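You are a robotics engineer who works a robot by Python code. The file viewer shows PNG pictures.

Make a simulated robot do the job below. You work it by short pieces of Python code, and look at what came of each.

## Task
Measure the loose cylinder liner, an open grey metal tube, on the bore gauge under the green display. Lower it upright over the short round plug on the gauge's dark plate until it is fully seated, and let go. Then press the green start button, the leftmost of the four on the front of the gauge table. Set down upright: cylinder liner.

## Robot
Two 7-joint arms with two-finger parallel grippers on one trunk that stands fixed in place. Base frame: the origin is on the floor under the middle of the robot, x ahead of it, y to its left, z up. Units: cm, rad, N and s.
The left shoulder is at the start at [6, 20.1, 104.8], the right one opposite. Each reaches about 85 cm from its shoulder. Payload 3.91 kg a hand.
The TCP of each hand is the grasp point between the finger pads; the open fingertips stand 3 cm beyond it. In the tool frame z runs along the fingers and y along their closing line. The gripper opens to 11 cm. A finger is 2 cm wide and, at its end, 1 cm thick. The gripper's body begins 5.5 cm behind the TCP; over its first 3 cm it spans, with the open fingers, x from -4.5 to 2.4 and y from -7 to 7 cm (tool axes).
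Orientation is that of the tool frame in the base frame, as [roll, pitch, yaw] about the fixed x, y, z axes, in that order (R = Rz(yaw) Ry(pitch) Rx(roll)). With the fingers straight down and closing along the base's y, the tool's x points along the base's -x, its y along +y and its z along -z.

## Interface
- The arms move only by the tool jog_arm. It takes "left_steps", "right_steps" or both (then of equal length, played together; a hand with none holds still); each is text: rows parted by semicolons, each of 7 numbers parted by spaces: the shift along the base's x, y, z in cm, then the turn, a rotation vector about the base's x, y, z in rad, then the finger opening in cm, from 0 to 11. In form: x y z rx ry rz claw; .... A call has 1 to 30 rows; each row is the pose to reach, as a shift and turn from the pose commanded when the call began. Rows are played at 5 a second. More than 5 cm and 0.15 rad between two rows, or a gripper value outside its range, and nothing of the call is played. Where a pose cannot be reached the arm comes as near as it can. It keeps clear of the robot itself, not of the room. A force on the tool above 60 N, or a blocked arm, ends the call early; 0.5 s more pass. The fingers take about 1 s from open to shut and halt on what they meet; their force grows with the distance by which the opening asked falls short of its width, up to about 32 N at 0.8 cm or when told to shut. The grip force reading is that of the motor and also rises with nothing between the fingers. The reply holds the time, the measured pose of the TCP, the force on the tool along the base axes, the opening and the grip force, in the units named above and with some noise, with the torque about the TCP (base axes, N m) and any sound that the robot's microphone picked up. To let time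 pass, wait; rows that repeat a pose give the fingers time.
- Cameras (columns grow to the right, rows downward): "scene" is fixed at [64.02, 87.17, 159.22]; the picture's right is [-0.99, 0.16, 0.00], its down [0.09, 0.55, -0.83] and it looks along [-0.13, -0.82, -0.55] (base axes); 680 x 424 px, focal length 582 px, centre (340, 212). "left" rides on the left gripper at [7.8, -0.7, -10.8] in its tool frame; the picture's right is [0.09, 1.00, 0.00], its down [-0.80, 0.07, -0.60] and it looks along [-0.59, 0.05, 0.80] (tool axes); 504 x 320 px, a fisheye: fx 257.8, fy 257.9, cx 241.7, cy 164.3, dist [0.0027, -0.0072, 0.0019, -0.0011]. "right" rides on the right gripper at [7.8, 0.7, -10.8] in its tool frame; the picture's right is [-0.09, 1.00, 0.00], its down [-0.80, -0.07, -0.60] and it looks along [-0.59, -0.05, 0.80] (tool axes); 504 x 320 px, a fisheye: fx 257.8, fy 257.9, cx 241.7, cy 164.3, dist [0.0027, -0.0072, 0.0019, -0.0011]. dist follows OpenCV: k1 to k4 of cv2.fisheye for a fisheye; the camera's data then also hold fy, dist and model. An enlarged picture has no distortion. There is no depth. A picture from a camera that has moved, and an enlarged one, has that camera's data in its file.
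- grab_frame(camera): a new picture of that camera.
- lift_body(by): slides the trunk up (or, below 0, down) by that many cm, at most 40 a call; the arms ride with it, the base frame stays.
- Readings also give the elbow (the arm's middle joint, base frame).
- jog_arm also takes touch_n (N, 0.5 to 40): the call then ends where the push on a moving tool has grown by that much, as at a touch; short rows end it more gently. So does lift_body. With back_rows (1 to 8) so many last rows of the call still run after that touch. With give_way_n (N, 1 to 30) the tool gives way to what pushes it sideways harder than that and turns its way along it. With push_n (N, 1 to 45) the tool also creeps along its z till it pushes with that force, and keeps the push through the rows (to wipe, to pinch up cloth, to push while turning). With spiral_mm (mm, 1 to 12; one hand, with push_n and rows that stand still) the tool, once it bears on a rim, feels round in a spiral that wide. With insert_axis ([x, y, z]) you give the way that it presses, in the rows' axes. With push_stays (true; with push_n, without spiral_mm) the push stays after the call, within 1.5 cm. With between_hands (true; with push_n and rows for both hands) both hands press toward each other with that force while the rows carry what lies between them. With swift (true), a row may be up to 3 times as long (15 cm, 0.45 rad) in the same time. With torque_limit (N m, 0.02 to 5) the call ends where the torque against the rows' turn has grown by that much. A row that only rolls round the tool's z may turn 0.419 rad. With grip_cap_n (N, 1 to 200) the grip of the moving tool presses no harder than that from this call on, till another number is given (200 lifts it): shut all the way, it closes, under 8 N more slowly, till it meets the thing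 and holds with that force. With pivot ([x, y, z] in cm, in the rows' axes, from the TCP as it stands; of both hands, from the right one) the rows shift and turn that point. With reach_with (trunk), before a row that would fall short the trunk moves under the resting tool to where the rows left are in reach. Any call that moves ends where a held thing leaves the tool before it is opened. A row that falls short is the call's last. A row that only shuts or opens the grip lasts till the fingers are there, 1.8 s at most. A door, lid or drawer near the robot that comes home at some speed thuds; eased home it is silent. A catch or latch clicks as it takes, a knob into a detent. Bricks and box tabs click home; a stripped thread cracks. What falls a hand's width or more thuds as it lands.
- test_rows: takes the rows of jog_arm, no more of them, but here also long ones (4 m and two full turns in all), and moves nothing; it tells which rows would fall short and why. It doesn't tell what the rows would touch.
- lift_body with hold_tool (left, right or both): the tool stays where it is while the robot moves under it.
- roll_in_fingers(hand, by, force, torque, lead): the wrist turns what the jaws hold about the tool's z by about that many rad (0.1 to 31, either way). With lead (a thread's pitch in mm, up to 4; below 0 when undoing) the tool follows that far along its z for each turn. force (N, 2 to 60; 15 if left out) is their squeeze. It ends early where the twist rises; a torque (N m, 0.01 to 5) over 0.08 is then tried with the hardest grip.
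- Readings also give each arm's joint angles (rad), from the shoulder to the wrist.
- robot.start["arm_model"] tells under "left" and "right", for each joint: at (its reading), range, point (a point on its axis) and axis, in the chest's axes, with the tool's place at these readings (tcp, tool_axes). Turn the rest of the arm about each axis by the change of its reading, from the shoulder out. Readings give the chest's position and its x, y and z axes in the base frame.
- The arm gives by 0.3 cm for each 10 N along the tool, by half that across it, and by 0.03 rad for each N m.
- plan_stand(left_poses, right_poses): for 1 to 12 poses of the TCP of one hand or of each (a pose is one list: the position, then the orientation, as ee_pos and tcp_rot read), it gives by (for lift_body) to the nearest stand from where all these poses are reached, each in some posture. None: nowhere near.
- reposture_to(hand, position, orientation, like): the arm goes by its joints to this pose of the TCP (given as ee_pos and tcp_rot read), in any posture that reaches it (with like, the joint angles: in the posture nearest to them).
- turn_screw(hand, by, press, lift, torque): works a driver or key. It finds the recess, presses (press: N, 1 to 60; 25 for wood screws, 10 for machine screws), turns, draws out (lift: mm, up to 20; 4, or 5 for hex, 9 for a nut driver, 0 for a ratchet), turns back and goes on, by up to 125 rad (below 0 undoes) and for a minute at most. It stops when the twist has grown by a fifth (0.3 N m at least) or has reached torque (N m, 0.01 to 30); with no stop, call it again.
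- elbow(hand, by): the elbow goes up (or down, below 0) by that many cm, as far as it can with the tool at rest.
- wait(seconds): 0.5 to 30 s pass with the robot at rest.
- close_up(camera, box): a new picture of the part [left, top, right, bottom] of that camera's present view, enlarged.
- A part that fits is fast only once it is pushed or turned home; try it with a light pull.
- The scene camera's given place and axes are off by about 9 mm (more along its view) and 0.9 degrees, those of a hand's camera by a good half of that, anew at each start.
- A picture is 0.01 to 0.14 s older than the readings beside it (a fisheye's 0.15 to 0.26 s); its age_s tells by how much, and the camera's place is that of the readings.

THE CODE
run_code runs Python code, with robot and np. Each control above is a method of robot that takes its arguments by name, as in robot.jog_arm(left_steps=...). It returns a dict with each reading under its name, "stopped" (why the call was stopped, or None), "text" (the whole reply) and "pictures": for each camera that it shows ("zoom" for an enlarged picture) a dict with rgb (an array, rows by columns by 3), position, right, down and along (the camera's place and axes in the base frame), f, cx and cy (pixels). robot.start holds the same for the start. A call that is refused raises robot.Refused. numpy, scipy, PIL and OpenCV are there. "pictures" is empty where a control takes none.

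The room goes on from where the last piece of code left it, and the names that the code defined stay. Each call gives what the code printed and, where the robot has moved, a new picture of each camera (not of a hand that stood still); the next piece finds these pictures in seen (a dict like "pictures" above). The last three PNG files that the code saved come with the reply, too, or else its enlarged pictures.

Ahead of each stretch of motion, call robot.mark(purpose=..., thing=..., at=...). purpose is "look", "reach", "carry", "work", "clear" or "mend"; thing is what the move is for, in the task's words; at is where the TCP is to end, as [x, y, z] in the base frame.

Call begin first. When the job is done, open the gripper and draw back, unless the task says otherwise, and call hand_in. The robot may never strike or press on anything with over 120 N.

Request:
begin()

```text
The code runs in /workdir/runs/start0.
time: 0.0
left_ee_pos: [50.42, 18.76, 102.92]
left_tcp_rot: [3.14, -0.002, 3.14]
left_ft_force: [0.0, 0.0, 0.5]
left_torque: [-0.03, -0.03, -0.01]
left_gripper_width: 11.01
left_grasp_force: 0.1
left_joint angles: [-0.176, 0.501, -0.01, 1.482, -0.36, 1.241, 0.298]
left_elbow: [21.94, 27.79, 133.74]
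right_ee_pos: [32.01, -48.66, 113.07]
right_tcp_rot: [3.141, -0.001, 3.14]
right_ft_force: [-0.2, 0.2, 0.4]
right_torque: [-0.02, -0.03, -0.03]
right_gripper_width: 10.98
right_grasp_force: 0.1
right_joint angles: [0.595, -0.005, 0.021, 1.48, -0.293, 1.475, -0.574]
right_elbow: [5.66, -31.8, 136.55]
trunk travel left (down, up): [-49.2, 9.8]
chest position: [0.15, -0.09, 104.77]
chest axes: [[1.0, -0.0002, -0.0015], [0.0002, 1.0, 0.0006], [0.0015, -0.0006, 1.0]]
at 0 s; pictures: scene, right, left
```

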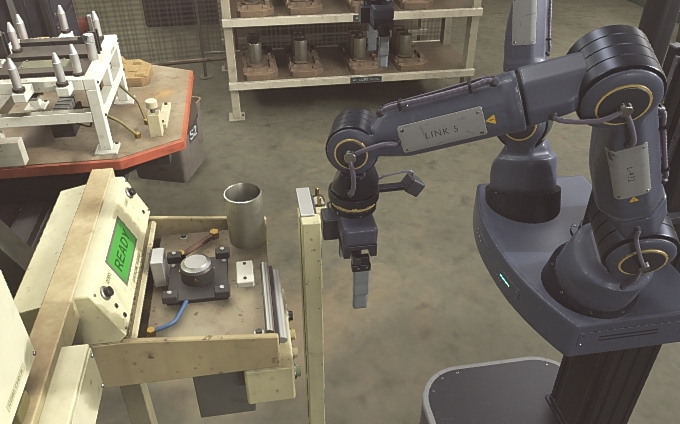

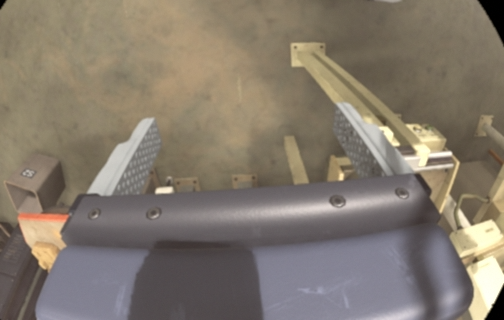

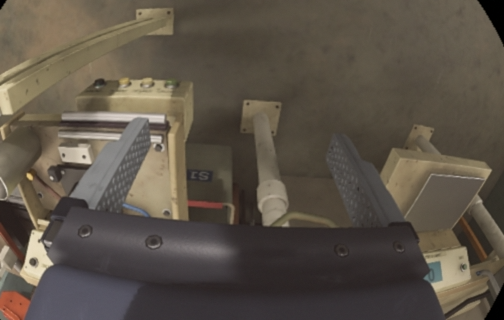

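```python
import json
s=robot.start
print(s.keys())
for k,p in s['pictures'].items():
    print(k,{a:b for a,b in p.items() if a!='rgb'})
print(s['arm_model'])
from PIL import Image
z1=robot.close_up(camera='scene',box=[120,160,340,300])
z2=robot.close_up(camera='scene',box=[200,300,380,420])
z3=robot.close_up(camera='left',box=[0,40,220,200])
for i,z in enumerate([z1,z2,z3]):
    p=z['pictures']['zoom']; print({a:b for a,b in p.items() if a!='rgb'},p['rgb'].shape)
    Image.fromarray(p['rgb']).save(f'z{i}.png')
```

```text
dict_keys(['stopped', 'text', 'time', 'left_ee_pos', 'left_tcp_rot', 'left_ft_force', 'left_torque', 'left_gripper_width', 'left_grasp_force', 'left_joint angles', 'left_elbow', 'right_ee_pos', 'right_tcp_rot', 'right_ft_force', 'right_torque', 'right_gripper_width', 'right_grasp_force', 'right_joint angles', 'right_elbow', 'trunk travel left (down, up)', 'chest position', 'chest axes', 'pictures', 'arm_model'])
scene {'position': array([ 64.02,  87.17, 159.22]), 'right': array([-0.9877,  0.1565,  0.    ]), 'down': array([ 0.0868,  0.5478, -0.8321]), 'along': array([-0.1303, -0.8218, -0.5546]), 'f': 582.5, 'cx': 340.0, 'cy': 212.0, 'age_s': 0.07}
right {'position': array([ 24.33, -47.86, 123.8 ]), 'right': array([8.830e-02, 9.961e-01, 9.000e-04]), 'down': array([ 0.8008, -0.0715,  0.5946]), 'along': array([ 0.5923, -0.0518, -0.804 ]), 'f': 257.8, 'cx': 241.7, 'cy': 164.3, 'fy': 257.9, 'dist': array([ 0.0027, -0.0072,  0.0019, -0.0011]), 'model': 'fisheye', 'age_s': 0.206}
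left {'position': array([ 42.53,  18.19, 113.88]), 'right': array([-8.790e-02,  9.962e-01,  6.000e-04]), 'down': array([0.8023, 0.0705, 0.5927]), 'along': array([ 0.5903,  0.0526, -0.8054]), 'f': 257.8, 'cx': 241.7, 'cy': 164.3, 'fy': 257.9, 'dist': array([ 0.0027, -0.0072,  0.0019, -0.0011]), 'model': 'fisheye', 'age_s': 0.188}
{'left': {'at': [-0.17663, 0.50056, -0.01117, 1.48161, -0.35989, 1.24023, 0.29828], 'range': [[-2.25147, 2.25147], [-1.46608, 2.05949], [-2.56563, 2.56563], [0.03491, 2.6529], [-2.86234, 2.86234], [-2.00713, 2.00713], [-3.00197, 3.00197]], 'point': [[5.86, 14.67, -15.1], [5.84, 20.2, 0.02], [10.62, 22.45, 8.68], [21.77, 27.71, 28.87], [30.8, 24.93, 25.65], [49.99, 19.02, 18.81], [50.01, 19.02, 11.81]], 'axis': [[-0.0014, 0.3434, 0.9392], [0.1762, 0.9246, -0.3378], [-0.4712, -0.2221, -0.8537], [0.1665, 0.928, -0.3333], [-0.9047, 0.2782, 0.3226], [0.294, 0.9558, 0.0], [-0.002, 0.0006, 1.0]], 'slides': [False, False, False, False, False, False, False], 'tcp': [50.03, 19.01, -1.69], 'tool_axes': [[-1.0, 0.0001, -0.002], [0.0001, 1.0, -0.0006], [0.002, -0.0006, -1.0]]}, 'right': {'at': [0.59551, -0.00524, 0.02147, 1.48039, -0.29304, 1.47463, -0.57404], 'range': [[-2.25147, 2.25147], [-1.46608, 2.05949], [-2.56563, 2.56563], [0.03491, 2.6529], [-2.86234, 2.86234], [-2.00713, 2.00713], [-3.00197, 3.00197]], 'point': [[5.86, -14.57, -15.08], [5.84, -20.08, 0.04], [5.78, -23.53, 9.58], [5.65, -31.56, 31.83], [13.99, -36.96, 30.89], [31.73, -48.43, 28.9], [31.74, -48.43, 21.9]], 'axis': [[0.0014, 0.3424, -0.9396], [0.5605, 0.7779, 0.2843], [-0.0058, -0.3396, 0.9406], [0.5426, 0.789, 0.2882], [0.836, -0.5406, -0.094], [0.5431, 0.8397, 0.0006], [0.0021, -0.0006, -1.0]], 'slides': [False, False, False, False, False, False, False], 'tcp': [31.77, -48.44, 8.4],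 'tool_axes': [[-1.0, 0.0, -0.0021], [0.0, 1.0, -0.0006], [0.0021, -0.0006, -1.0]]}}
{'position': array([ 64.02,  87.17, 159.22]), 'right': array([-0.9877,  0.1565,  0.    ]), 'down': array([ 0.0868,  0.5478, -0.8321]), 'along': array([-0.1303, -0.8218, -0.5546]), 'f': 1764.0, 'cx': 673.1, 'cy': 157.5, 'age_s': 0.07} (424, 680, 3)
{'position': array([ 64.02,  87.17, 159.22]), 'right': array([-0.9877,  0.1565,  0.    ]), 'down': array([ 0.0868,  0.5478, -0.8321]), 'along': array([-0.1303, -0.8218, -0.5546]), 'f': 2058.0, 'cx': 516.7, 'cy': -310.9, 'age_s': 0.07} (424, 680, 3)
{'position': array([ 42.53,  18.19, 113.88]), 'right': array([-8.790e-02,  9.962e-01,  6.000e-04]), 'down': array([0.8023, 0.0705, 0.5927]), 'along': array([ 0.5903,  0.0526, -0.8054]), 'f': 336.0, 'cx': 532.3, 'cy': 354.3, 'age_s': 0.188} (504, 504, 3)
at 0 s; pictures: z0.png, z1.png, z2.png
```

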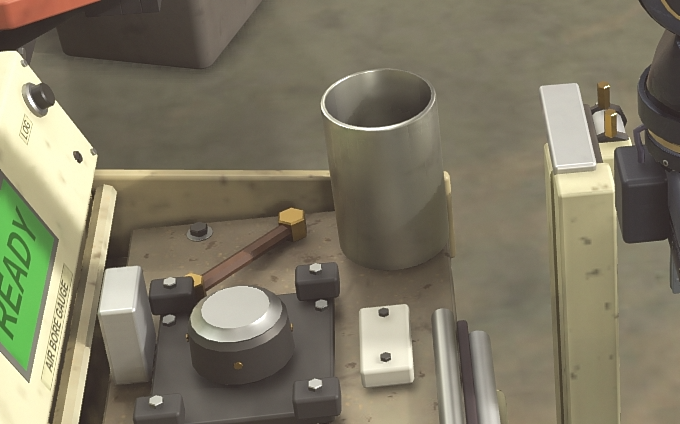

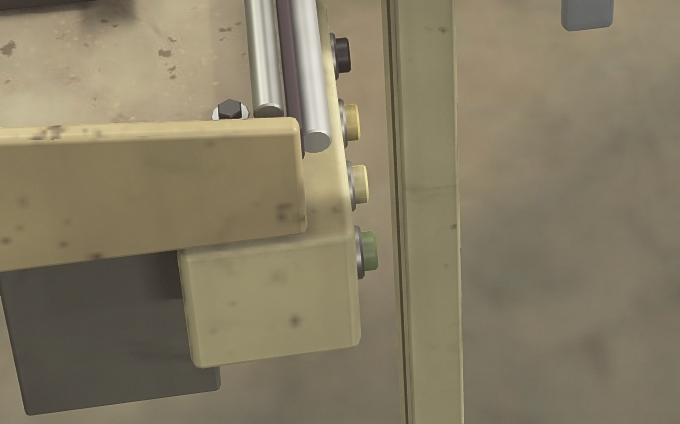

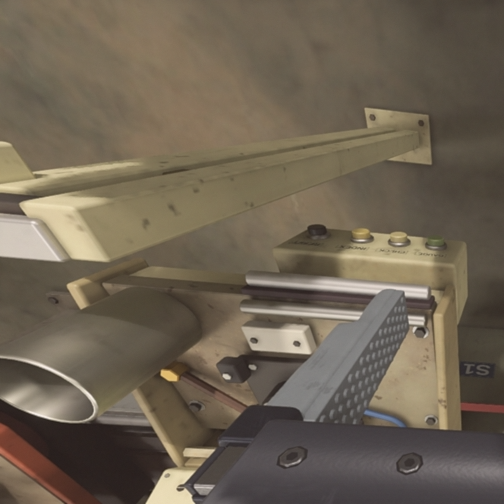

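```python
import cv2
from scipy.spatial.transform import Rotation as Rot
def ray(p,u,v):
    if p.get('model')=='fisheye':
        K=np.array([[p['f'],0,p['cx']],[0,p['fy'],p['cy']],[0,0,1]])
        x,y=cv2.fisheye.undistortPoints(np.array([[[u,v]]],float),K,np.array(p['dist']))[0,0]
    else:
        x=(u-p['cx'])/p['f']; y=(v-p['cy'])/p.get('fy',p['f'])
    d=np.array(p['along'])+x*np.array(p['right'])+y*np.array(p['down'])
    return np.array(p['position'],float),d/np.linalg.norm(d)
def proj(p,X):
    X=np.atleast_2d(X)-np.array(p['position'])
    c=np.stack([X@p['right'],X@p['down'],X@p['along']],1)
    if p.get('model')=='fisheye':
        r=np.hypot(c[:,0],c[:,1]); th=np.arctan2(r,c[:,2]); k=p['dist']
        td=th*(1+k[0]*th**2+k[1]*th**4+k[2]*th**6+k[3]*th**8)
        return np.stack([p['cx']+p['f']*td*c[:,0]/r,p['cy']+p['fy']*td*c[:,1]/r],1)
    return np.stack([p['cx']+p['f']*c[:,0]/c[:,2],p['cy']+p.get('fy',p['f'])*c[:,1]/c[:,2]],1)
def tri(*obs):
    A=np.zeros((3,3));b=np.zeros(3);rs=[ray(*o) for o in obs]
    for o,d in rs:
        M=np.eye(3)-np.outer(d,d);A+=M;b+=M@o
    X=np.linalg.solve(A,b)
    return X.round(2),[round(float(np.linalg.norm(np.cross(X-o,d))),2) for o,d in rs]
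def onz(p,u,v,z):
    o,d=ray(p,u,v);return o+d*(z-o[2])/d[2]
Z0,Z1,Z2=[z['pictures']['zoom'] for z in (z1,z2,z3)]
print('green',tri((Z1,373,251),(Z2,435,241)))
print('y1',tri((Z1,365,184),(Z2,399,235)))
print('y2',tri((Z1,355,122),(Z2,362,231)))
print('black',tri((Z1,347,54),(Z2,317,228)))
print('wb1',tri((Z0,383,311),(Z2,255,341)))
print('wb2',tri((Z0,385,356),(Z2,297,342)))
print('blk bolt',tri((Z0,315,267),(Z2,227,376)))
print('corner bolt',tri((Z1,230,106),(Z2,421,332)))
print('post top',tri((Z0,612,189),(Z2,22,205)),tri((Z0,556,192),(Z2,72,261)))
def cu(cam,box,name):
    p=robot.close_up(camera=cam,box=box)['pictures']['zoom']; Image.fromarray(p['rgb']).save(name); return p
A=cu('scene',[190,175,303,255],'a.png')
B=cu('scene',[140,235,253,310],'b.png')
C=cu('left',[0,110,100,210],'c.png')
```

```text
green (array([59.33,  5.58, 65.61]), [0.25, 0.25])
y1 (array([59.15,  0.37, 65.42]), [0.44, 0.44])
y2 (array([59.21, -4.99, 65.14]), [0.54, 0.54])
black (array([ 59.26, -11.24,  65.08]), [0.44, 0.44])
wb1 (array([ 68.99, -14.25,  79.41]), [0.26, 0.26])
wb2 (array([68.92, -9.33, 79.2 ]), [0.33, 0.33])
blk bolt (array([ 73.75, -18.54,  80.83]), [0.15, 0.15])
corner bolt (array([66.52,  6.12, 78.72]), [0.44, 0.44])
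post top (array([ 51.81, -19.19,  86.1 ]), [0.8, 0.8]) (array([ 55.98, -18.31,  86.59]), [0.55, 0.55])
at 0 s; pictures: a.png, b.png, c.png
```

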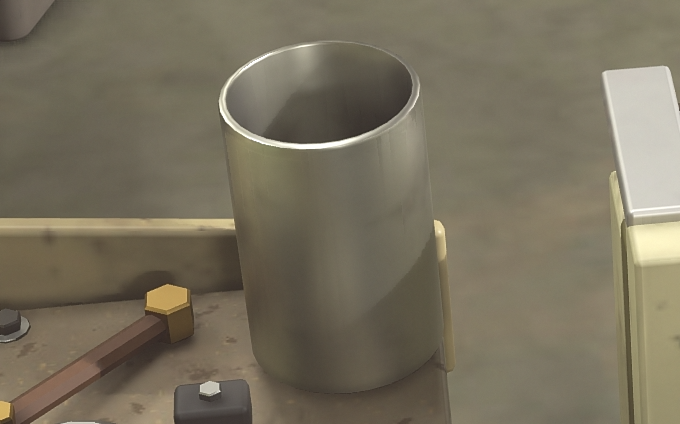

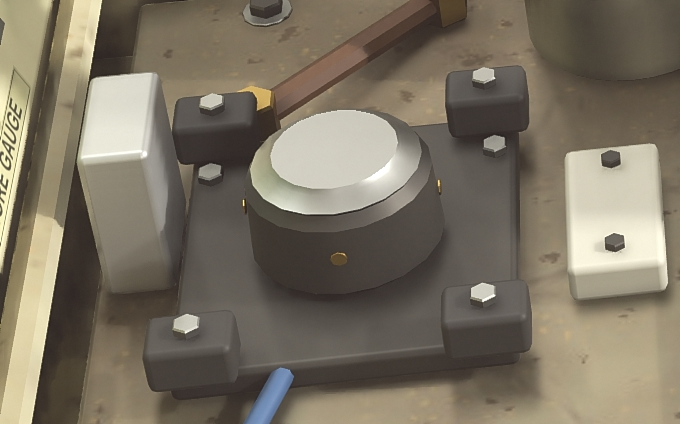

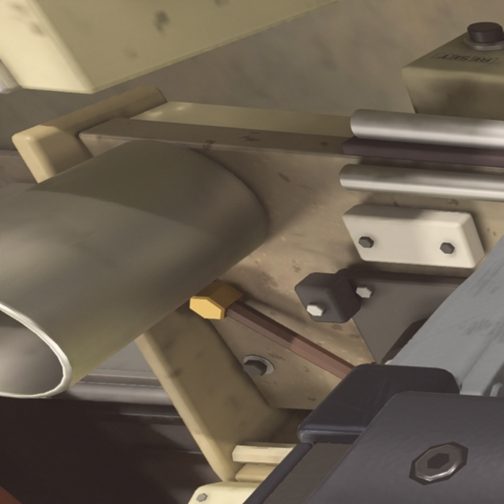

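```python
from scipy.optimize import least_squares
def circ(p,pts,z):
    P=np.array([onz(p,u,v,z) for u,v in pts])[:,:2]
    r=least_squares(lambda q:np.linalg.norm(P-q[:2],axis=1)-q[2],[*P.mean(0),4])
    return r.x.round(2),np.abs(r.fun).max().round(2)
rimA=[(219,103),(230,75),(270,50),(325,40),(380,48),(412,68),(421,90),(408,118),(370,141),(315,150),(265,145),(230,126)]
rimZ2=[(0,358),(30,362),(60,376),(85,395),(97,411),(88,422),(60,420),(30,411),(0,396)]
for z in [88,89,90,91,92,93]:
    print(z,circ(A,rimA,z),circ(Z2,rimZ2,z))
botA=[(254,357),(275,380),(310,391),(345,392),(385,385),(420,368),(438,350)]
botC=[(190,148),(225,168),(255,196),(269,225),(262,243)]
for z in [76,77,78,79]:
    print(z,circ(A,botA,z),circ(C,botC,z))
topB=[(271,155),(285,128),(320,113),(355,110),(385,121),(398,142),(385,168),(350,185),(315,187),(285,176)]
for z in [81,82,83,84,85]: print(z,circ(B,topB,z))
D=cu('scene',[320,235,400,315],'a.png')
E=cu('scene',[340,0,420,75],'b.png')
F=cu('right',[380,90,504,214],'c.png')
for P,h in((D,'left'),(E,'right')):
    t=np.array(s[h+'_ee_pos'])
    print(proj(P,[t+[0,5.5,-3],t+[0,-5.5,-3],t+[0,6.5,-3],t+[0,-6.5,-3]]))
```

```text
88 (array([ 68.31, -29.86,   4.5 ]), np.float64(0.16)) (array([ 70.89, -30.77,   4.56]), np.float64(0.18))
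89 (array([ 68.25, -28.22,   4.43]), np.float64(0.16)) (array([ 69.8 , -28.88,   4.38]), np.float64(0.17))
90 (array([ 68.19, -26.58,   4.37]), np.float64(0.16)) (array([ 68.7 , -26.99,   4.21]), np.float64(0.16))
91 (array([ 68.13, -24.93,   4.31]), np.float64(0.16)) (array([ 67.61, -25.1 ,   4.03]), np.float64(0.16))
92 (array([ 68.07, -23.29,   4.24]), np.float64(0.15)) (array([ 66.51, -23.2 ,   3.86]), np.float64(0.15))
93 (array([ 68.01, -21.65,   4.18]), np.float64(0.15)) (array([ 65.41, -21.31,   3.68]), np.float64(0.14))
76 (array([ 68.19, -28.42,   4.39]), np.float64(0.05)) (array([ 68.67, -27.69,   4.51]), np.float64(0.06))
77 (array([ 68.14, -27.03,   4.34]), np.float64(0.05)) (array([ 67.98, -26.47,   4.39]), np.float64(0.06))
78 (array([ 68.09, -25.64,   4.29]), np.float64(0.05)) (array([ 67.29, -25.26,   4.27]), np.float64(0.06))
79 (array([ 68.04, -24.25,   4.24]), np.float64(0.05)) (array([ 66.6 , -24.05,   4.15]), np.float64(0.05))
81 (array([ 79.28, -14.77,   2.38]), np.float64(0.11))
82 (array([ 79.09, -13.47,   2.35]), np.float64(0.11))
83 (array([ 78.89, -12.17,   2.32]), np.float64(0.11))
84 (array([ 78.7 , -10.86,   2.29]), np.float64(0.1))
85 (array([78.5 , -9.56,  2.26]), np.float64(0.1))
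[[362.23598063 367.87017992]
 [294.37716012 126.46672711]
 [369.11618513 392.34607135]
 [288.84043046 106.77016227]]
[[380.58502317 407.55741926]
 [325.83635498 321.550723  ]
 [385.91858794 415.93611229]
 [321.18995742 314.25152619]]
at 0 s; pictures: a.png, b.png, c.png
```

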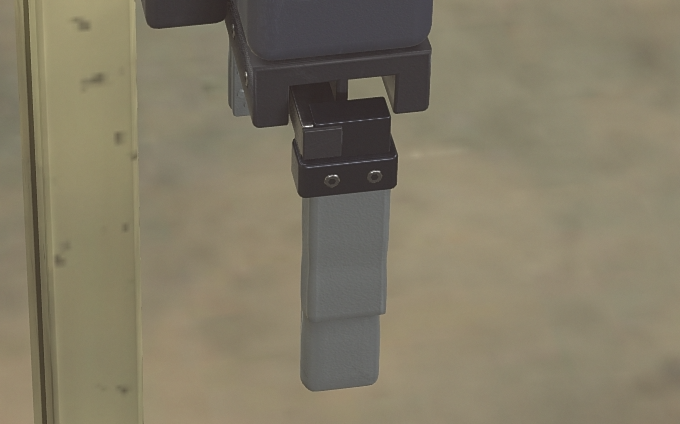

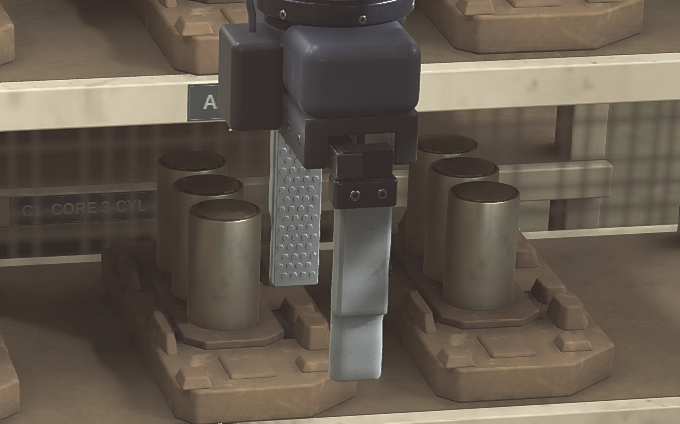

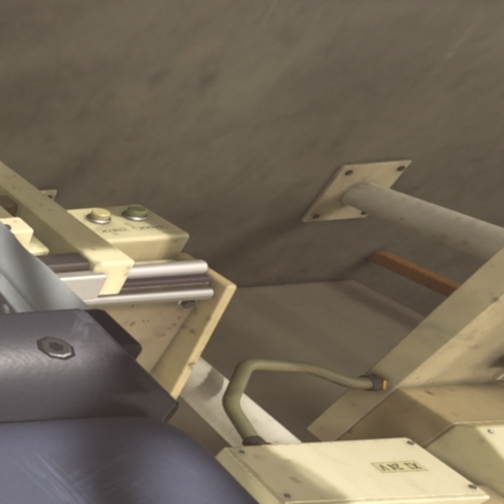

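```python
G=cu('scene',[280,150,440,320],'a.png')
H=cu('right',[280,30,460,210],'b.png')
I=cu('scene',[280,175,350,235],'c.png')
print(proj(G,[s['pictures']['left']['position'],s['left_ee_pos']]),G['f'])
```

```text
[[469.1320103  121.55535853]
 [334.49666848 287.98681884]] 1452.7
at 0 s; pictures: a.png, b.png, c.png
```

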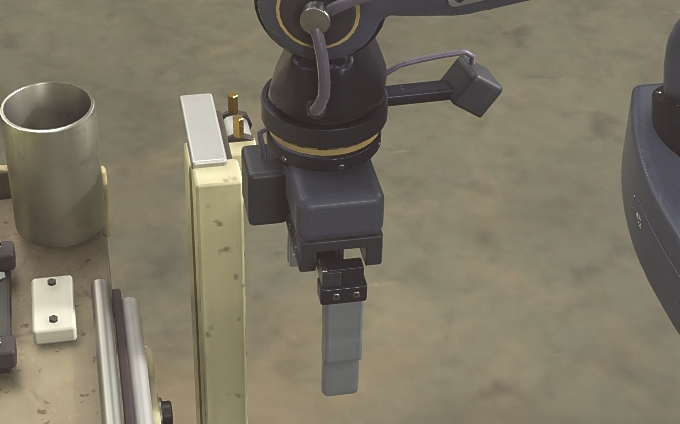

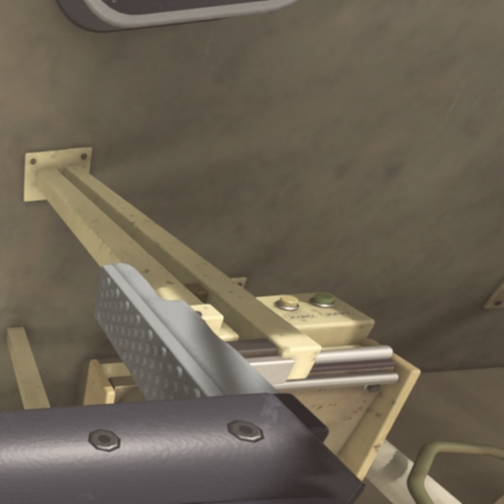

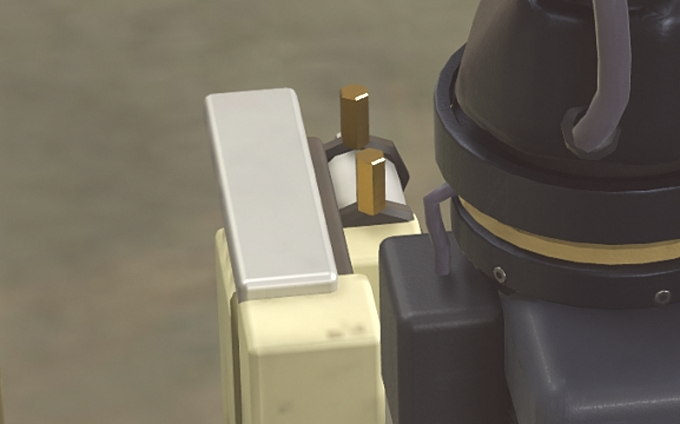

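```python
def adj(p,q):
    R=Rot.from_rotvec(q[3:]).as_matrix(); n=dict(p)
    n['position']=np.array(p['position'])+q[:3]
    for k in('right','down','along'): n[k]=R@np.array(p[k])
    return n
lt=np.array(s['left_ee_pos']);rt=np.array(s['right_ee_pos'])
feat={
'green':[('s',Z1,373,251),('l',Z2,435,241),('r',F,136,209)],
'y1':[('s',Z1,365,184),('l',Z2,399,235),('r',F,98,212)],
'y2':[('s',Z1,355,122),('l',Z2,362,231)],
'black':[('s',Z1,347,54),('l',Z2,317,228)],
'wb1':[('s',B,611,156),('l',C,365,242)],
'wb2':[('s',B,614,240),('l',C,446,248)],
'blk':[('s',B,484,74),('l',C,314,311)],
'pl':[('s',B,495,142),('l',C,364,293)],
'brass':[('s',A,168,298),('l',C,208,306)],
'corner':[('s',Z1,230,106),('l',Z2,421,332),('r',F,187,304)],
'post1':[('s',I,378,343),('l',Z2,22,205),('r',H,320,347)],
'post2':[('s',I,248,351),('l',Z2,72,261),('r',H,307,378)],
'foot1':[('l',Z2,372,117),('r',H,33,161)],
'foot2':[('l',Z2,422,123),('r',H,84,157)],
}
known=[(D,340,390,lt+[0,6.4,-3]),(E,356,380,rt+[0,6.4,-3]),(E,297,285,rt+[0,-5.5,-3])]
names=list(feat)
X0=np.array([tri(*[o[1:] for o in feat[n]])[0] for n in names])
def res(v):
    q={'s':v[:6],'l':v[6:12],'r':v[12:18]};X=v[18:].reshape(-1,3);r=[]
    for c,k in(('s',1),('l',.55),('r',.55)): r+=list(q[c][:3]/(.6*k))+list(q[c][3:]/(.01*k))
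    for n,x in zip(names,X):
        for c,p,u,w in feat[n]: r+=list((proj(adj(p,q[c]),x)[0]-[u,w])/p['f']/(.001 if c=='s' else .002))
        if n.startswith('foot'): r.append((x[2]-1.5)/.7)
    for p,u,w,x in known: r+=list((proj(adj(p,q['s']),x)[0]-[u,w])/p['f']/.0015)
    return np.array(r)
sol=least_squares(res,np.r_[np.zeros(18),X0.ravel()])
print(sol.x[:18].reshape(3,6).round(3),np.abs(sol.fun).max())
for n,x in zip(names,sol.x[18:].reshape(-1,3)):print(n,x.round(2))
qs,ql=sol.x[:6],sol.x[6:12]
for z in [89,90,91,92]: print(z,circ(adj(A,qs),rimA,z),circ(adj(Z2,ql),rimZ2,z))
for z in [76,77,78,79]: print(z,circ(adj(A,qs),botA,z),circ(adj(C,ql),botC,z))
for z in [82,83,84,85]: print(z,circ(adj(B,qs),topB,z))
for z in[80,84,87,90]:print(z,onz(adj(I,qs),250,92,z).round(1),onz(adj(I,qs),354,92,z).round(1),onz(adj(I,qs),372,155,z).round(1))

AM=s['arm_model'];CH=np.array(s['chest position'])
def fk(h,q):
    m=AM[h];R=np.eye(3);t=np.zeros(3);pts=[]
    for i in range(7):
        a=np.array(m['axis'][i]);a/=np.linalg.norm(a);p=np.array(m['point'][i]);pts.append(R@p+t+CH)
        Ri=Rot.from_rotvec(a*(q[i]-m['at'][i])).as_matrix()
        t=t+R@(p-Ri@p);R=R@Ri
    return R@np.array(m['tcp'])+t+CH,R@np.array(m['tool_axes']).T,pts
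def ik(h,p,R,q0):
    rg=np.array(AM[h]['range'])
    def f(q):
        a,b,_=fk(h,q);return np.r_[a-p,30*Rot.from_matrix(b@R.T).as_rotvec(),.05*(q-q0)]
    r=least_squares(f,np.clip(q0,rg[:,0]+.01,rg[:,1]-.01),bounds=(rg[:,0],rg[:,1]));return r.x.round(2),np.abs(r.fun[:6]).max().round(2)
R0=np.diag([-1.,1,-1])
def ori(th,az,flip):
    return (Rot.from_euler('z',az,degrees=True)*Rot.from_euler('y',-th,degrees=True)*Rot.from_euler('z',flip,degrees=True)).as_matrix()@R0
for az in(-10,0,10,20,30):
  for fl,q7 in((0,0),(180,2.9),(180,-2.9)):
    print(az,fl,[ik('right',np.array(p),ori(38,az,fl),np.array([0,.8,0,1.2,0,.5,q7])) for p in([68,-26,88],[79,-12,96])])
```

```text
[[ 0.154 -1.241  0.976  0.02   0.011 -0.008]
 [ 0.594  0.612 -1.768  0.002 -0.007 -0.008]
 [ 0.558 -0.112  0.153  0.008 -0.005  0.003]] 7.925929205617632
green [58.59  7.2  66.75]
y1 [58.48  2.2  66.45]
y2 [58.25 -2.26 67.09]
black [58.2  -7.82 67.41]
wb1 [ 67.38 -11.28  80.35]
wb2 [67.41 -6.52 80.4 ]
blk [ 72.   -15.32  81.71]
pl [ 71.74 -13.27  80.04]
brass [ 74.01 -24.4   79.7 ]
corner [65.41  7.61 79.43]
post1 [ 50.75 -12.65  89.47]
post2 [ 54.46 -12.32  89.42]
foot1 [ 49.45 -23.49   1.86]
foot2 [ 49.71 -10.35   1.68]
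89 (array([ 66.73, -25.91,   4.28]), np.float64(0.08)) (array([ 68.34, -25.23,   4.1 ]), np.float64(0.18))
90 (array([ 66.69, -24.34,   4.22]), np.float64(0.08)) (array([ 67.25, -23.32,   3.92]), np.float64(0.17))
91 (array([ 66.66, -22.77,   4.16]), np.float64(0.08)) (array([ 66.16, -21.42,   3.75]), np.float64(0.16))
92 (array([ 66.62, -21.2 ,   4.1 ]), np.float64(0.08)) (array([ 65.07, -19.51,   3.57]), np.float64(0.15))
76 (array([ 66.57, -26.31,   4.35]), np.float64(0.07)) (array([ 67.98, -25.18,   4.34]), np.float64(0.05))
77 (array([ 66.54, -24.98,   4.3 ]), np.float64(0.07)) (array([ 67.29, -23.96,   4.22]), np.float64(0.05))
78 (array([ 66.51, -23.64,   4.25]), np.float64(0.07)) (array([ 66.6 , -22.74,   4.1 ]), np.float64(0.05))
79 (array([ 66.48, -22.31,   4.2 ]), np.float64(0.07)) (array([ 65.92, -21.52,   3.98]), np.float64(0.05))
82 (array([ 77.45, -11.77,   2.28]), np.float64(0.09))
83 (array([ 77.28, -10.52,   2.25]), np.float64(0.09))
84 (array([77.11, -9.27,  2.22]), np.float64(0.09))
85 (array([76.94, -8.02,  2.19]), np.float64(0.09))
80 [ 51.9 -40.1  80. ] [ 48.2 -39.6  80. ] [ 48.1 -35.4  80. ]
84 [ 52.5 -33.8  84. ] [ 49.  -33.3  84. ] [ 48.9 -29.3  84. ]
87 [ 53.  -29.1  87. ] [ 49.6 -28.6  87. ] [ 49.5 -24.8  87. ]
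90 [ 53.5 -24.4  90. ] [ 50.2 -23.9  90. ] [ 50.1 -20.2  90. ]
-10 0 [(array([-0.24,  0.96, -0.52,  1.4 , -0.03,  0.16,  0.16]), np.float64(0.0)), (array([-0.32,  1.24, -0.41,  0.62, -0.26,  0.75,  0.48]), np.float64(0.0))]
-10 180 [(array([-0.29,  0.98, -0.61,  1.4 ,  0.32,  0.17,  3.  ]), np.float64(0.0)), (array([-0.54,  1.62, -1.86,  0.77,  1.57,  0.97,  3.  ]), np.float64(1.2))]
-10 180 [(array([-0.22,  0.95, -0.49,  1.4 , -0.15,  0.17, -2.88]), np.float64(0.0)), (array([-0.3 ,  1.24, -0.37,  0.62, -0.3 ,  0.76, -2.64]), np.float64(0.0))]
0 0 [(array([-0.06,  0.9 , -0.29,  1.4 , -0.13,  0.17, -0.04]), np.float64(0.0)), (array([-0.26,  1.2 , -0.3 ,  0.67, -0.22,  0.69,  0.24]), np.float64(0.0))]
0 180 [(array([-0.08,  0.9 , -0.32,  1.4 , -0.01,  0.17,  3.  ]), np.float64(0.0)), (array([-0.46,  1.36, -1.12,  0.67,  0.82,  0.77,  3.  ]), np.float64(0.0))]
0 180 [(array([-0.03,  0.89, -0.23,  1.4 , -0.34,  0.17, -3.  ]), np.float64(0.0)), (array([-0.25,  1.19, -0.26,  0.67, -0.27,  0.69, -2.88]), np.float64(0.0))]
10 0 [(array([ 0.13,  0.87, -0.05,  1.38, -0.21,  0.22, -0.25]), np.float64(0.0)), (array([-0.19,  1.17, -0.17,  0.68, -0.19,  0.68, -0.01]), np.float64(0.0))]
10 180 [(array([ 0.1 ,  0.88, -0.09,  1.38, -0.1 ,  0.22,  2.8 ]), np.float64(0.0)), (array([-0.26,  1.19, -0.42,  0.68,  0.13,  0.68,  3.  ]), np.float64(0.0))]
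10 180 [(array([ 0.25,  0.88,  0.16,  1.38, -0.71,  0.27, -3.  ]), np.float64(0.0)), (array([-0.08,  1.17,  0.17,  0.68, -0.6 ,  0.72, -3.  ]), np.float64(0.0))]
20 0 [(array([ 0.29,  0.89,  0.16,  1.33, -0.22,  0.32, -0.5 ]), np.float64(0.0)), (array([-0.11,  1.18, -0.04,  0.64, -0.15,  0.73, -0.27]), np.float64(0.0))]
20 180 [(array([ 0.26,  0.89,  0.12,  1.33, -0.12,  0.31,  2.57]), np.float64(0.0)), (array([-0.12,  1.18, -0.07,  0.64, -0.11,  0.72,  2.85]), np.float64(0.0))]
20 180 [(array([ 0.65,  1.05,  0.84,  1.33, -1.25,  0.57, -3.  ]), np.float64(0.0)), (array([ 0.22,  1.36,  1.21,  0.72, -1.57,  0.99, -3.  ]), np.float64(0.61))]
30 0 [(array([ 0.4 ,  0.92,  0.31,  1.26, -0.19,  0.44, -0.75]), np.float64(0.0)), (array([-0.05,  1.21,  0.07,  0.55, -0.1 ,  0.82, -0.52]), np.float64(0.0))]
30 180 [(array([ 0.37,  0.92,  0.26,  1.26, -0.11,  0.44,  2.33]), np.float64(0.0)), (array([-0.06,  1.21,  0.04,  0.55, -0.07,  0.82,  2.61]), np.float64(0.0))]
30 180 [(array([ 0.79,  1.22,  1.16,  1.39, -1.57,  0.76, -3.  ]), np.float64(2.47)), (array([ 0.3 ,  1.33,  1.21,  0.9 , -1.57,  0.93, -3.  ]), np.float64(3.02))]
at 0 s; pictures: none, as the robot has not moved
```

```python
def report():
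    v=sol.x;q={'s':v[:6],'l':v[6:12],'r':v[12:18]}
    print(v[:18].reshape(3,6).round(3))
    for n,x in zip(names,v[18:].reshape(-1,3)):
        print(n,x.round(1),[(c,(proj(adj(p,q[c]),x)[0]-[u,w]).round(1).tolist()) for c,p,u,w in feat[n]])
    for p,u,w,x in known: print((proj(adj(p,q['s']),x)[0]-[u,w]).round(1))
report()
for n,p in dict(A=A,B=B,C=C,D=D,E=E,F=F,H=H,I=I).items(): print(n,{a:b for a,b in p.items() if a!='rgb'})
```

```text
[[ 0.154 -1.241  0.976  0.02   0.011 -0.008]
 [ 0.594  0.612 -1.768  0.002 -0.007 -0.008]
 [ 0.558 -0.112  0.153  0.008 -0.005  0.003]]
green [58.6  7.2 66.7] [('s', [-7.9, -3.3]), ('l', [1.0, -2.6]), ('r', [0.3, 1.4])]
y1 [58.5  2.2 66.4] [('s', [-6.7, 0.7]), ('l', [-0.5, -1.1]), ('r', [1.0, -0.4])]
y2 [58.2 -2.3 67.1] [('s', [-0.6, -0.5]), ('l', [0.1, -0.1])]
black [58.2 -7.8 67.4] [('s', [-0.9, -0.9]), ('l', [0.2, -0.2])]
wb1 [ 67.4 -11.3  80.4] [('s', [3.0, 8.9]), ('l', [-1.4, 1.3])]
wb2 [67.4 -6.5 80.4] [('s', [3.1, 7.3]), ('l', [-1.3, 1.3])]
blk [ 72.  -15.3  81.7] [('s', [1.6, 7.4]), ('l', [-1.1, 1.0])]
pl [ 71.7 -13.3  80. ] [('s', [1.9, 6.7]), ('l', [-1.1, 1.0])]
brass [ 74.  -24.4  79.7] [('s', [0.9, 8.2]), ('l', [-1.3, 1.0])]
corner [65.4  7.6 79.4] [('s', [1.0, 3.8]), ('l', [-1.0, 1.2]), ('r', [0.5, -1.5])]
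post1 [ 50.8 -12.7  89.5] [('s', [7.8, -32.6]), ('l', [1.2, -0.7]), ('r', [-0.4, 0.9])]
post2 [ 54.5 -12.3  89.4] [('s', [14.6, -22.3]), ('l', [0.9, 0.3]), ('r', [-0.7, -0.1])]
foot1 [ 49.4 -23.5   1.9] [('l', [0.1, -0.0]), ('r', [-0.2, -0.0])]
foot2 [ 49.7 -10.4   1.7] [('l', [0.1, -0.1]), ('r', [-0.1, 0.1])]
[-5.4 -0.9]
[-0.5  7.6]
[-1.2  5.1]
A {'position': array([ 64.02,  87.17, 159.22]), 'right': array([-0.9877,  0.1565,  0.    ]), 'down': array([ 0.0868,  0.5478, -0.8321]), 'along': array([-0.1303, -0.8218, -0.5546]), 'f': 3087.1, 'cx': 835.6, 'cy': 196.1, 'age_s': 0.07}
B {'position': array([ 64.02,  87.17, 159.22]), 'right': array([-0.9877,  0.1565,  0.    ]), 'down': array([ 0.0868,  0.5478, -0.8321]), 'along': array([-0.1303, -0.8218, -0.5546]), 'f': 3292.9, 'cx': 1151.3, 'cy': -130.0, 'age_s': 0.07}
C {'position': array([ 42.53,  18.19, 113.88]), 'right': array([-8.790e-02,  9.962e-01,  6.000e-04]), 'down': array([0.8023, 0.0705, 0.5927]), 'along': array([ 0.5903,  0.0526, -0.8054]), 'f': 635.9, 'cx': 893.3, 'cy': 268.4, 'age_s': 0.188}
D {'position': array([ 64.02,  87.17, 159.22]), 'right': array([-0.9877,  0.1565,  0.    ]), 'down': array([ 0.0868,  0.5478, -0.8321]), 'along': array([-0.1303, -0.8218, -0.5546]), 'f': 3087.1, 'cx': 234.0, 'cy': -121.9, 'age_s': 0.07}
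E {'position': array([ 64.02,  87.17, 159.22]), 'right': array([-0.9877,  0.1565,  0.    ]), 'down': array([ 0.0868,  0.5478, -0.8321]), 'along': array([-0.1303, -0.8218, -0.5546]), 'f': 3292.9, 'cx': 113.9, 'cy': 1198.5, 'age_s': 0.07}
F {'position': array([ 24.33, -47.86, 123.8 ]), 'right': array([8.830e-02, 9.961e-01, 9.000e-04]), 'down': array([ 0.8008, -0.0715,  0.5946]), 'along': array([ 0.5923, -0.0518, -0.804 ]), 'f': 444.4, 'cx': -264.6, 'cy': 290.1, 'age_s': 0.206}
H {'position': array([ 24.33, -47.86, 123.8 ]), 'right': array([8.830e-02, 9.961e-01, 9.000e-04]), 'down': array([ 0.8008, -0.0715,  0.5946]), 'along': array([ 0.5923, -0.0518, -0.804 ]), 'f': 431.2, 'cx': -65.4, 'cy': 374.8, 'age_s': 0.206}
I {'position': array([ 64.02,  87.17, 159.22]), 'right': array([-0.9877,  0.1565,  0.    ]), 'down': array([ 0.0868,  0.5478, -0.8321]), 'along': array([-0.1303, -0.8218, -0.5546]), 'f': 4116.1, 'cx': 516.7, 'cy': 261.5, 'age_s': 0.07}
at 0 s; pictures: none, as the robot has not moved
```

```python
cmd={'right':[np.array([32.0,-48.66,113.07]),R0.copy()],'left':[np.array(s['left_ee_pos']),R0.copy()]}
def prof(n,r=3):
    v=np.ones(n)
    r=min(r,n//2)
    for i in range(r): v[i]=v[-1-i]=(i+1)/(r+1)
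    return np.cumsum(v)/v.sum()
def rows(h,poses):
    p0,Rc=cmd[h]
    return '; '.join(' '.join(f'{x:.4f}' for x in [*(p-p0),*Rot.from_matrix(R@Rc.T).as_rotvec(),c]) for p,R,c in poses)
def meas(r,h): return np.array(r[h+'_ee_pos']),Rot.from_euler('xyz',r[h+'_tcp_rot']).as_matrix()
log=[]
def go(h,poses,**k):
    r=robot.jog_arm(**{h+'_steps':rows(h,poses)},**k)
    if r['stopped'] is None: cmd[h]=[np.array(poses[-1][0],float),poses[-1][1]]
    else: cmd[h]=list(meas(r,h))
    print('\n'.join(l for l in r['text'].split('\n') if not l.startswith('left' if h=='right' else 'right')))
    p,R=meas(r,h);print('err',(p-poses[-1][0]).round(2),Rot.from_matrix(R@poses[-1][1].T).as_rotvec().round(4))
    log.append(r);return r
TH,AZ=35,-10
RG=ori(TH,AZ,180)
grasp=np.array([67.4,-25,88.3]);pre=grasp-12*RG[:,2];print(pre)
p0=cmd['right'][0]
path=[(p0+(pre-p0)*np.array([t,t,t**1.5]),ori(TH*t,AZ*t,180*t),11) for t in prof(25)]
print(robot.test_rows(right_steps=rows('right',path))['text'])
more=path+[(grasp,RG,11),(grasp+[0,0,8],RG,11),(np.array([79.3,-11,97]),RG,11),(np.array([79.3,-11,90]),RG,11)]
print(robot.test_rows(right_steps=rows('right',more))['text'])
q=np.array(s['right_joint angles'])
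for p,R,c in more:
    q,e=ik('right',p,R,q);print(p.round(1),q,e)
```

```text
[ 60.62164974 -23.80479396  98.12982453]
every row is in reach
every row is in reach
[ 32.3 -48.4 113.1] [ 0.59  0.    0.02  1.48 -0.29  1.47 -0.6 ] 0.0
[ 33.  -47.8 113. ] [ 0.58  0.    0.03  1.49 -0.29  1.45 -0.65] 0.0
[ 34.  -47.  112.8] [ 0.56  0.    0.05  1.5  -0.28  1.43 -0.72] 0.0
[ 35.3 -45.8 112.5] [ 0.54  0.01  0.07  1.52 -0.28  1.39 -0.81] 0.0
[ 36.6 -44.7 112.1] [ 0.53  0.01  0.09  1.54 -0.28  1.35 -0.9 ] 0.0
[ 37.9 -43.6 111.7] [ 0.51  0.02  0.11  1.56 -0.28  1.31 -0.99] 0.0
[ 39.2 -42.4 111.2] [ 0.49  0.03  0.13  1.58 -0.29  1.27 -1.09] 0.0
[ 40.5 -41.3 110.7] [ 0.48  0.05  0.15  1.6  -0.3   1.22 -1.18] 0.0
[ 41.8 -40.2 110.1] [ 0.46  0.06  0.17  1.61 -0.31  1.17 -1.27] 0.0
[ 43.1 -39.1 109.5] [ 0.45  0.08  0.19  1.63 -0.33  1.12 -1.35] 0.0
[ 44.4 -37.9 108.8] [ 0.44  0.1   0.21  1.64 -0.35  1.07 -1.44] 0.0
[ 45.7 -36.8 108.1] [ 0.42  0.12  0.23  1.66 -0.38  1.02 -1.52] 0.0
[ 47.  -35.7 107.4] [ 0.41  0.15  0.25  1.67 -0.41  0.97 -1.6 ] 0.0
[ 48.3 -34.5 106.7] [ 0.39  0.18  0.27  1.68 -0.46  0.92 -1.67] 0.0
[ 49.6 -33.4 105.9] [ 0.38  0.21  0.29  1.69 -0.5   0.87 -1.74] 0.0
[ 50.9 -32.3 105.1] [ 0.36  0.25  0.3   1.7  -0.56  0.83 -1.8 ] 0.0
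[ 52.2 -31.1 104.2] [ 0.34  0.29  0.31  1.7  -0.63  0.79 -1.86] 0.0
[ 53.5 -30.  103.4] [ 0.32  0.33  0.32  1.7  -0.7   0.75 -1.91] 0.0
[ 54.8 -28.9 102.5] [ 0.29  0.37  0.32  1.7  -0.78  0.71 -1.96] 0.0
[ 56.1 -27.8 101.5] [ 0.26  0.41  0.32  1.69 -0.86  0.68 -2.01] 0.0
[ 57.4 -26.6 100.6] [ 0.23  0.46  0.31  1.68 -0.94  0.65 -2.05] 0.0
[ 58.7 -25.5  99.6] [ 0.2   0.5   0.29  1.67 -1.03  0.63 -2.09] 0.0
[ 59.6 -24.7  98.9] [ 0.17  0.54  0.28  1.66 -1.1   0.61 -2.12] 0.0
[ 60.3 -24.1  98.4] [ 0.15  0.56  0.27  1.65 -1.14  0.6  -2.14] 0.0
[ 60.6 -23.8  98.1] [ 0.14  0.58  0.26  1.65 -1.16  0.6  -2.15] 0.0
[ 67.4 -25.   88.3] [ 0.16  0.89  0.18  1.39 -1.26  0.49 -2.12] 0.0
[ 67.4 -25.   96.3] [ 0.18  0.77  0.3   1.36 -1.11  0.65 -2.31] 0.0
[ 79.3 -11.   97. ] [-0.14  1.3   0.37  0.45 -1.03  1.01 -2.54] 0.0
[ 79.3 -11.   90. ] [-0.1   1.37  0.33  0.52 -1.06  0.88 -2.45] 0.0
at 0 s; pictures: scene
```

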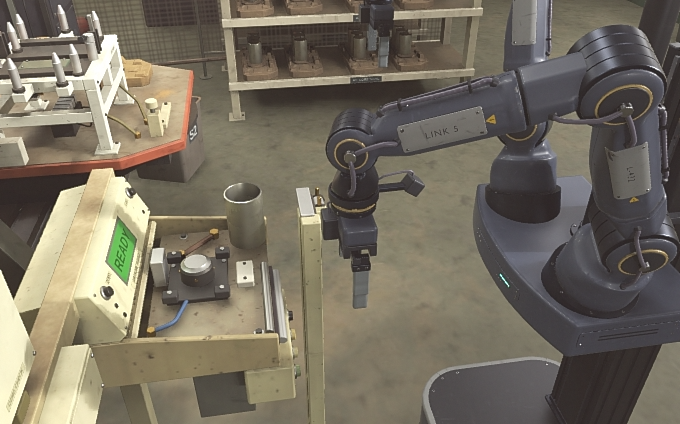

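```python
TH=37
RG=ori(TH,AZ,180)
pre=grasp-12*RG[:,2]
path=[(p0+(pre-p0)*np.array([t,t,t**1.7]),ori(TH*t,AZ*t,180*t),11) for t in prof(25)]
robot.mark(purpose='reach',thing='cylinder liner',at=grasp.tolist())
r1=go('right',path)
print(r1['pictures'].keys())
P1=robot.grab_frame(camera='right')['pictures']['right']
Image.fromarray(P1['rgb']).resize((1512,960),Image.BICUBIC).save('a.png')
S1=cu('scene',[200,110,360,260],'b.png')
```

```text
time: 5.8
right_ee_pos: [60.21, -23.47, 97.94]
right_tcp_rot: [-3.14, -0.645, -0.179]
right_ft_force: [0.2, -0.7, -0.2]
right_torque: [0.01, -0.02, -0.04]
right_gripper_width: 10.98
right_grasp_force: 0.1
right_joint angles: [0.094, 0.555, 0.201, 1.695, -1.232, 0.545, -2.051]
right_elbow: [23.74, -31.61, 131.23]
right joints allow a turn about the tool's z of: [6.283, -0.873]
trunk travel left (down, up): [-49.2, 9.8]
chest position: [0.22, -0.0, 104.81]
chest axes: [[1.0, 0.0, -0.0022], [0.0, 1.0, 0.0001], [0.0022, -0.0001, 1.0]]
err [-0.08  0.28  0.06] [ 0.0014  0.0005 -0.0035]
dict_keys([])
at 6 s; pictures: scene, right, a.png, b.png
```

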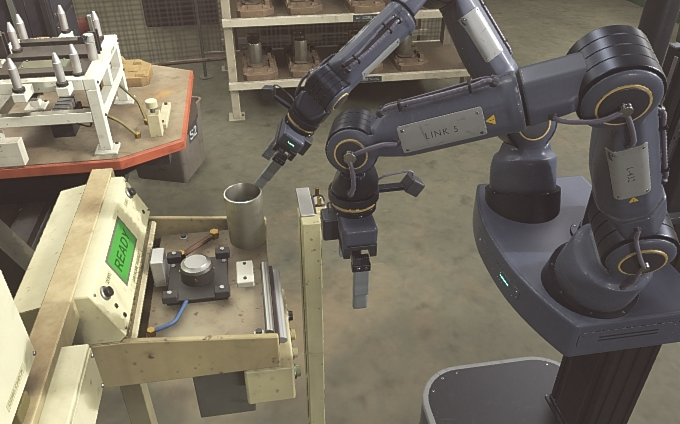

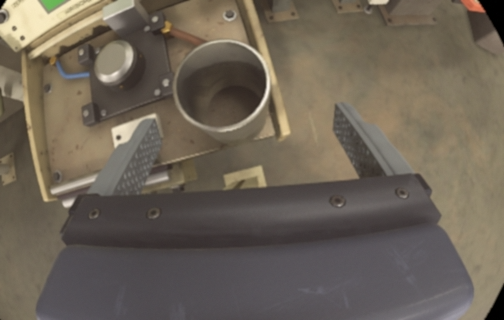

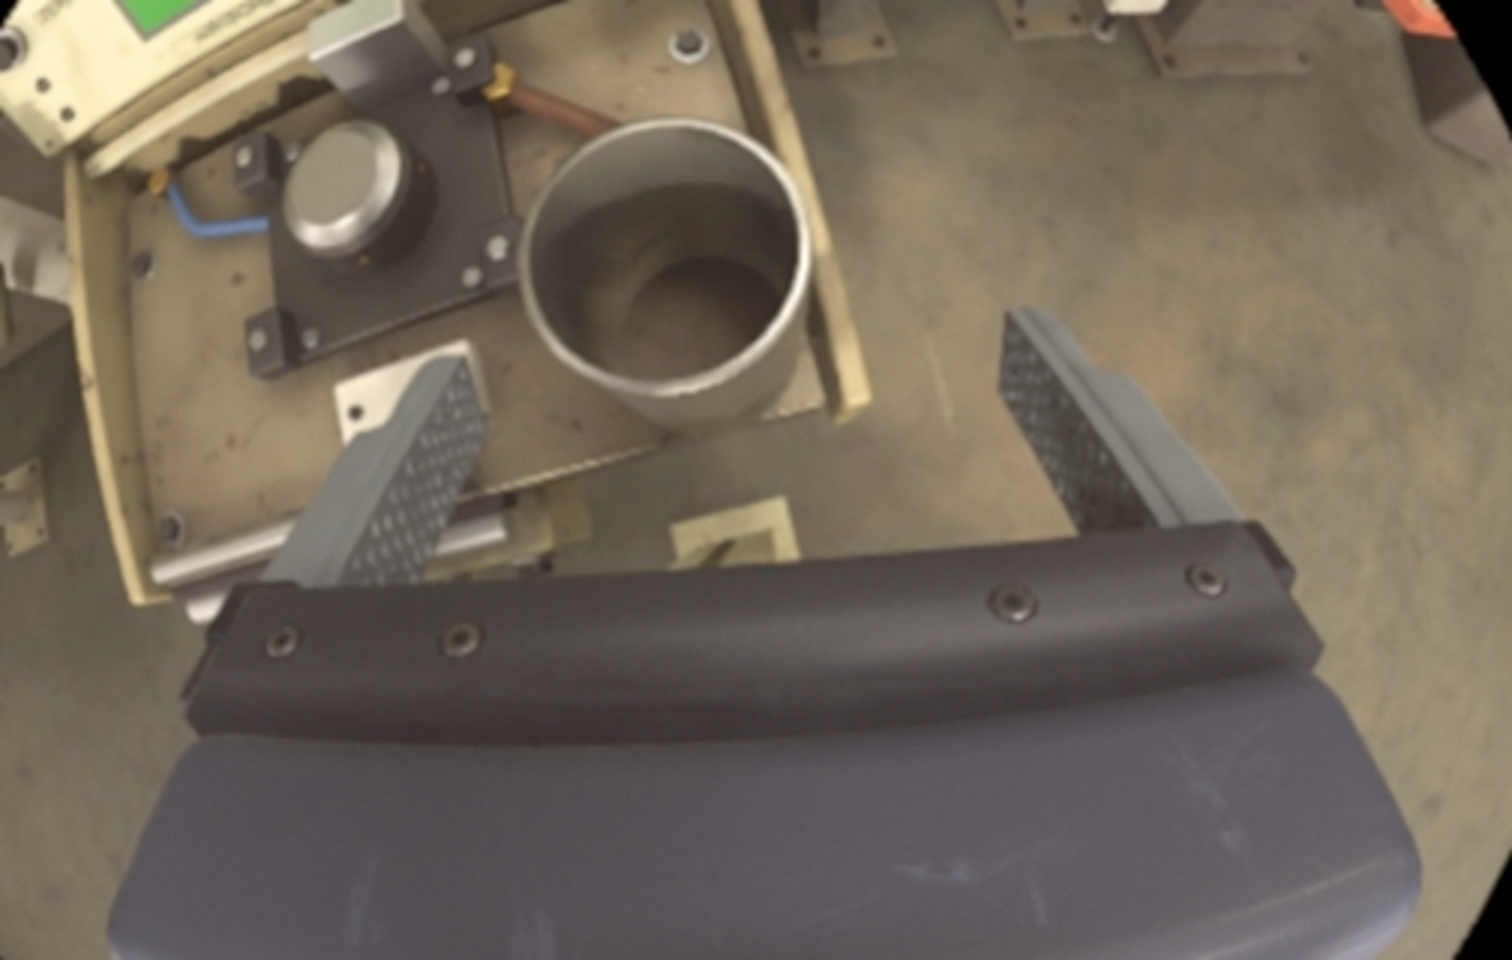

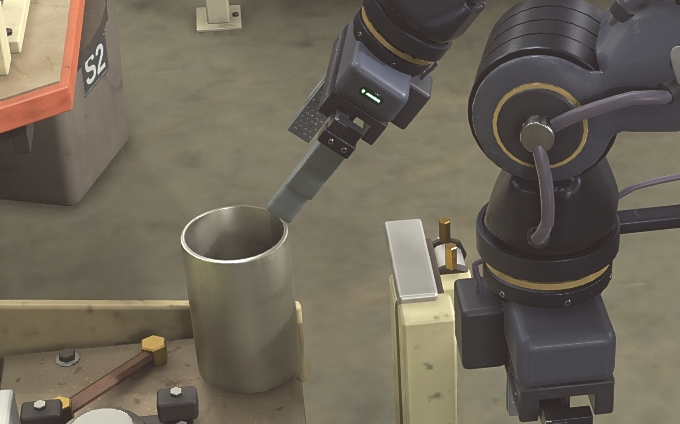

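```python
L1=cu('right',[160,25,290,155],'a.png')
G1=cu('right',[65,10,185,130],'b.png')
S2=cu('scene',[230,130,320,200],'c.png')
print({a:b for a,b in L1.items() if a!='rgb'})
print({a:b for a,b in G1.items() if a!='rgb'})
print({a:b for a,b in P1.items() if a!='rgb'})
```

```text
{'position': array([ 59.94, -24.12, 111.26]), 'right': array([-0.2457, -0.9677, -0.0558]), 'down': array([-0.9692,  0.2463, -0.0055]), 'along': array([ 0.019 ,  0.0528, -0.9985]), 'f': 857.6, 'cx': 318.4, 'cy': 534.6, 'age_s': 0.219}
{'position': array([ 59.94, -24.12, 111.26]), 'right': array([-0.2457, -0.9677, -0.0558]), 'down': array([-0.9692,  0.2463, -0.0055]), 'along': array([ 0.019 ,  0.0528, -0.9985]), 'f': 674.2, 'cx': 655.5, 'cy': 583.9, 'age_s': 0.219}
{'position': array([ 59.94, -24.12, 111.26]), 'right': array([-0.2457, -0.9677, -0.0558]), 'down': array([-0.9692,  0.2463, -0.0055]), 'along': array([ 0.019 ,  0.0528, -0.9985]), 'f': 257.8, 'cx': 241.7, 'cy': 164.3, 'fy': 257.9, 'dist': array([ 0.0027, -0.0072,  0.0019, -0.0011]), 'model': 'fisheye', 'age_s': 0.219}
at 6 s; pictures: a.png, b.png, c.png
```

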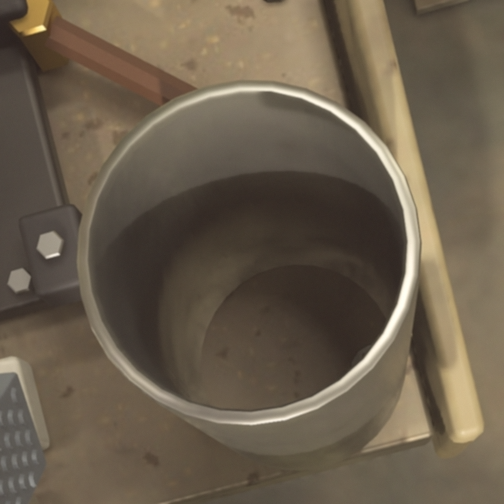

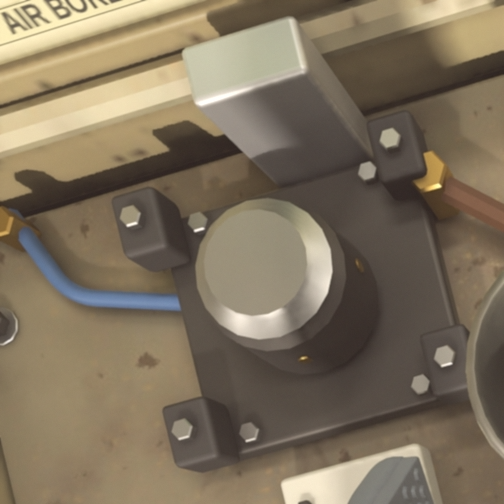

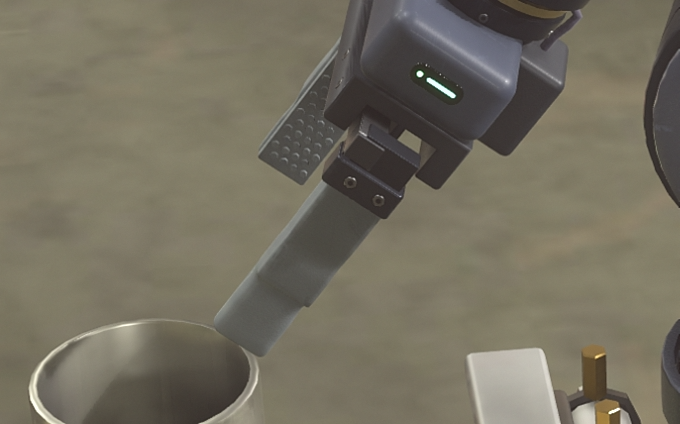

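```python
FL=cu('right',[125,105,185,165],'a.png')
FR=cu('right',[315,90,375,150],'b.png')
FB=cu('right',[20,110,130,220],'c.png')
tp1,R1=meas(r1,'right')
for P,sg in((FL,-1),(FR,1)):
    print(proj(P,[tp1+R1@[x,sg*5.5,3] for x in(1,-1)]))
print(proj(S2,[tp1+R1@[x,y,3] for y in(5.5,-6.5) for x in(1,-1)]))
```

```text
[[256.8952457  215.49801359]
 [323.82400344 412.69706937]]
[[125.86394107 234.82461181]
 [ 98.59678755 430.88552476]]
[[301.80999235 186.32443055]
 [346.71941349 215.15759128]
 [258.84796753 354.29986363]
 [307.67038474 384.6199733 ]]
at 6 s; pictures: a.png, b.png, c.png
```

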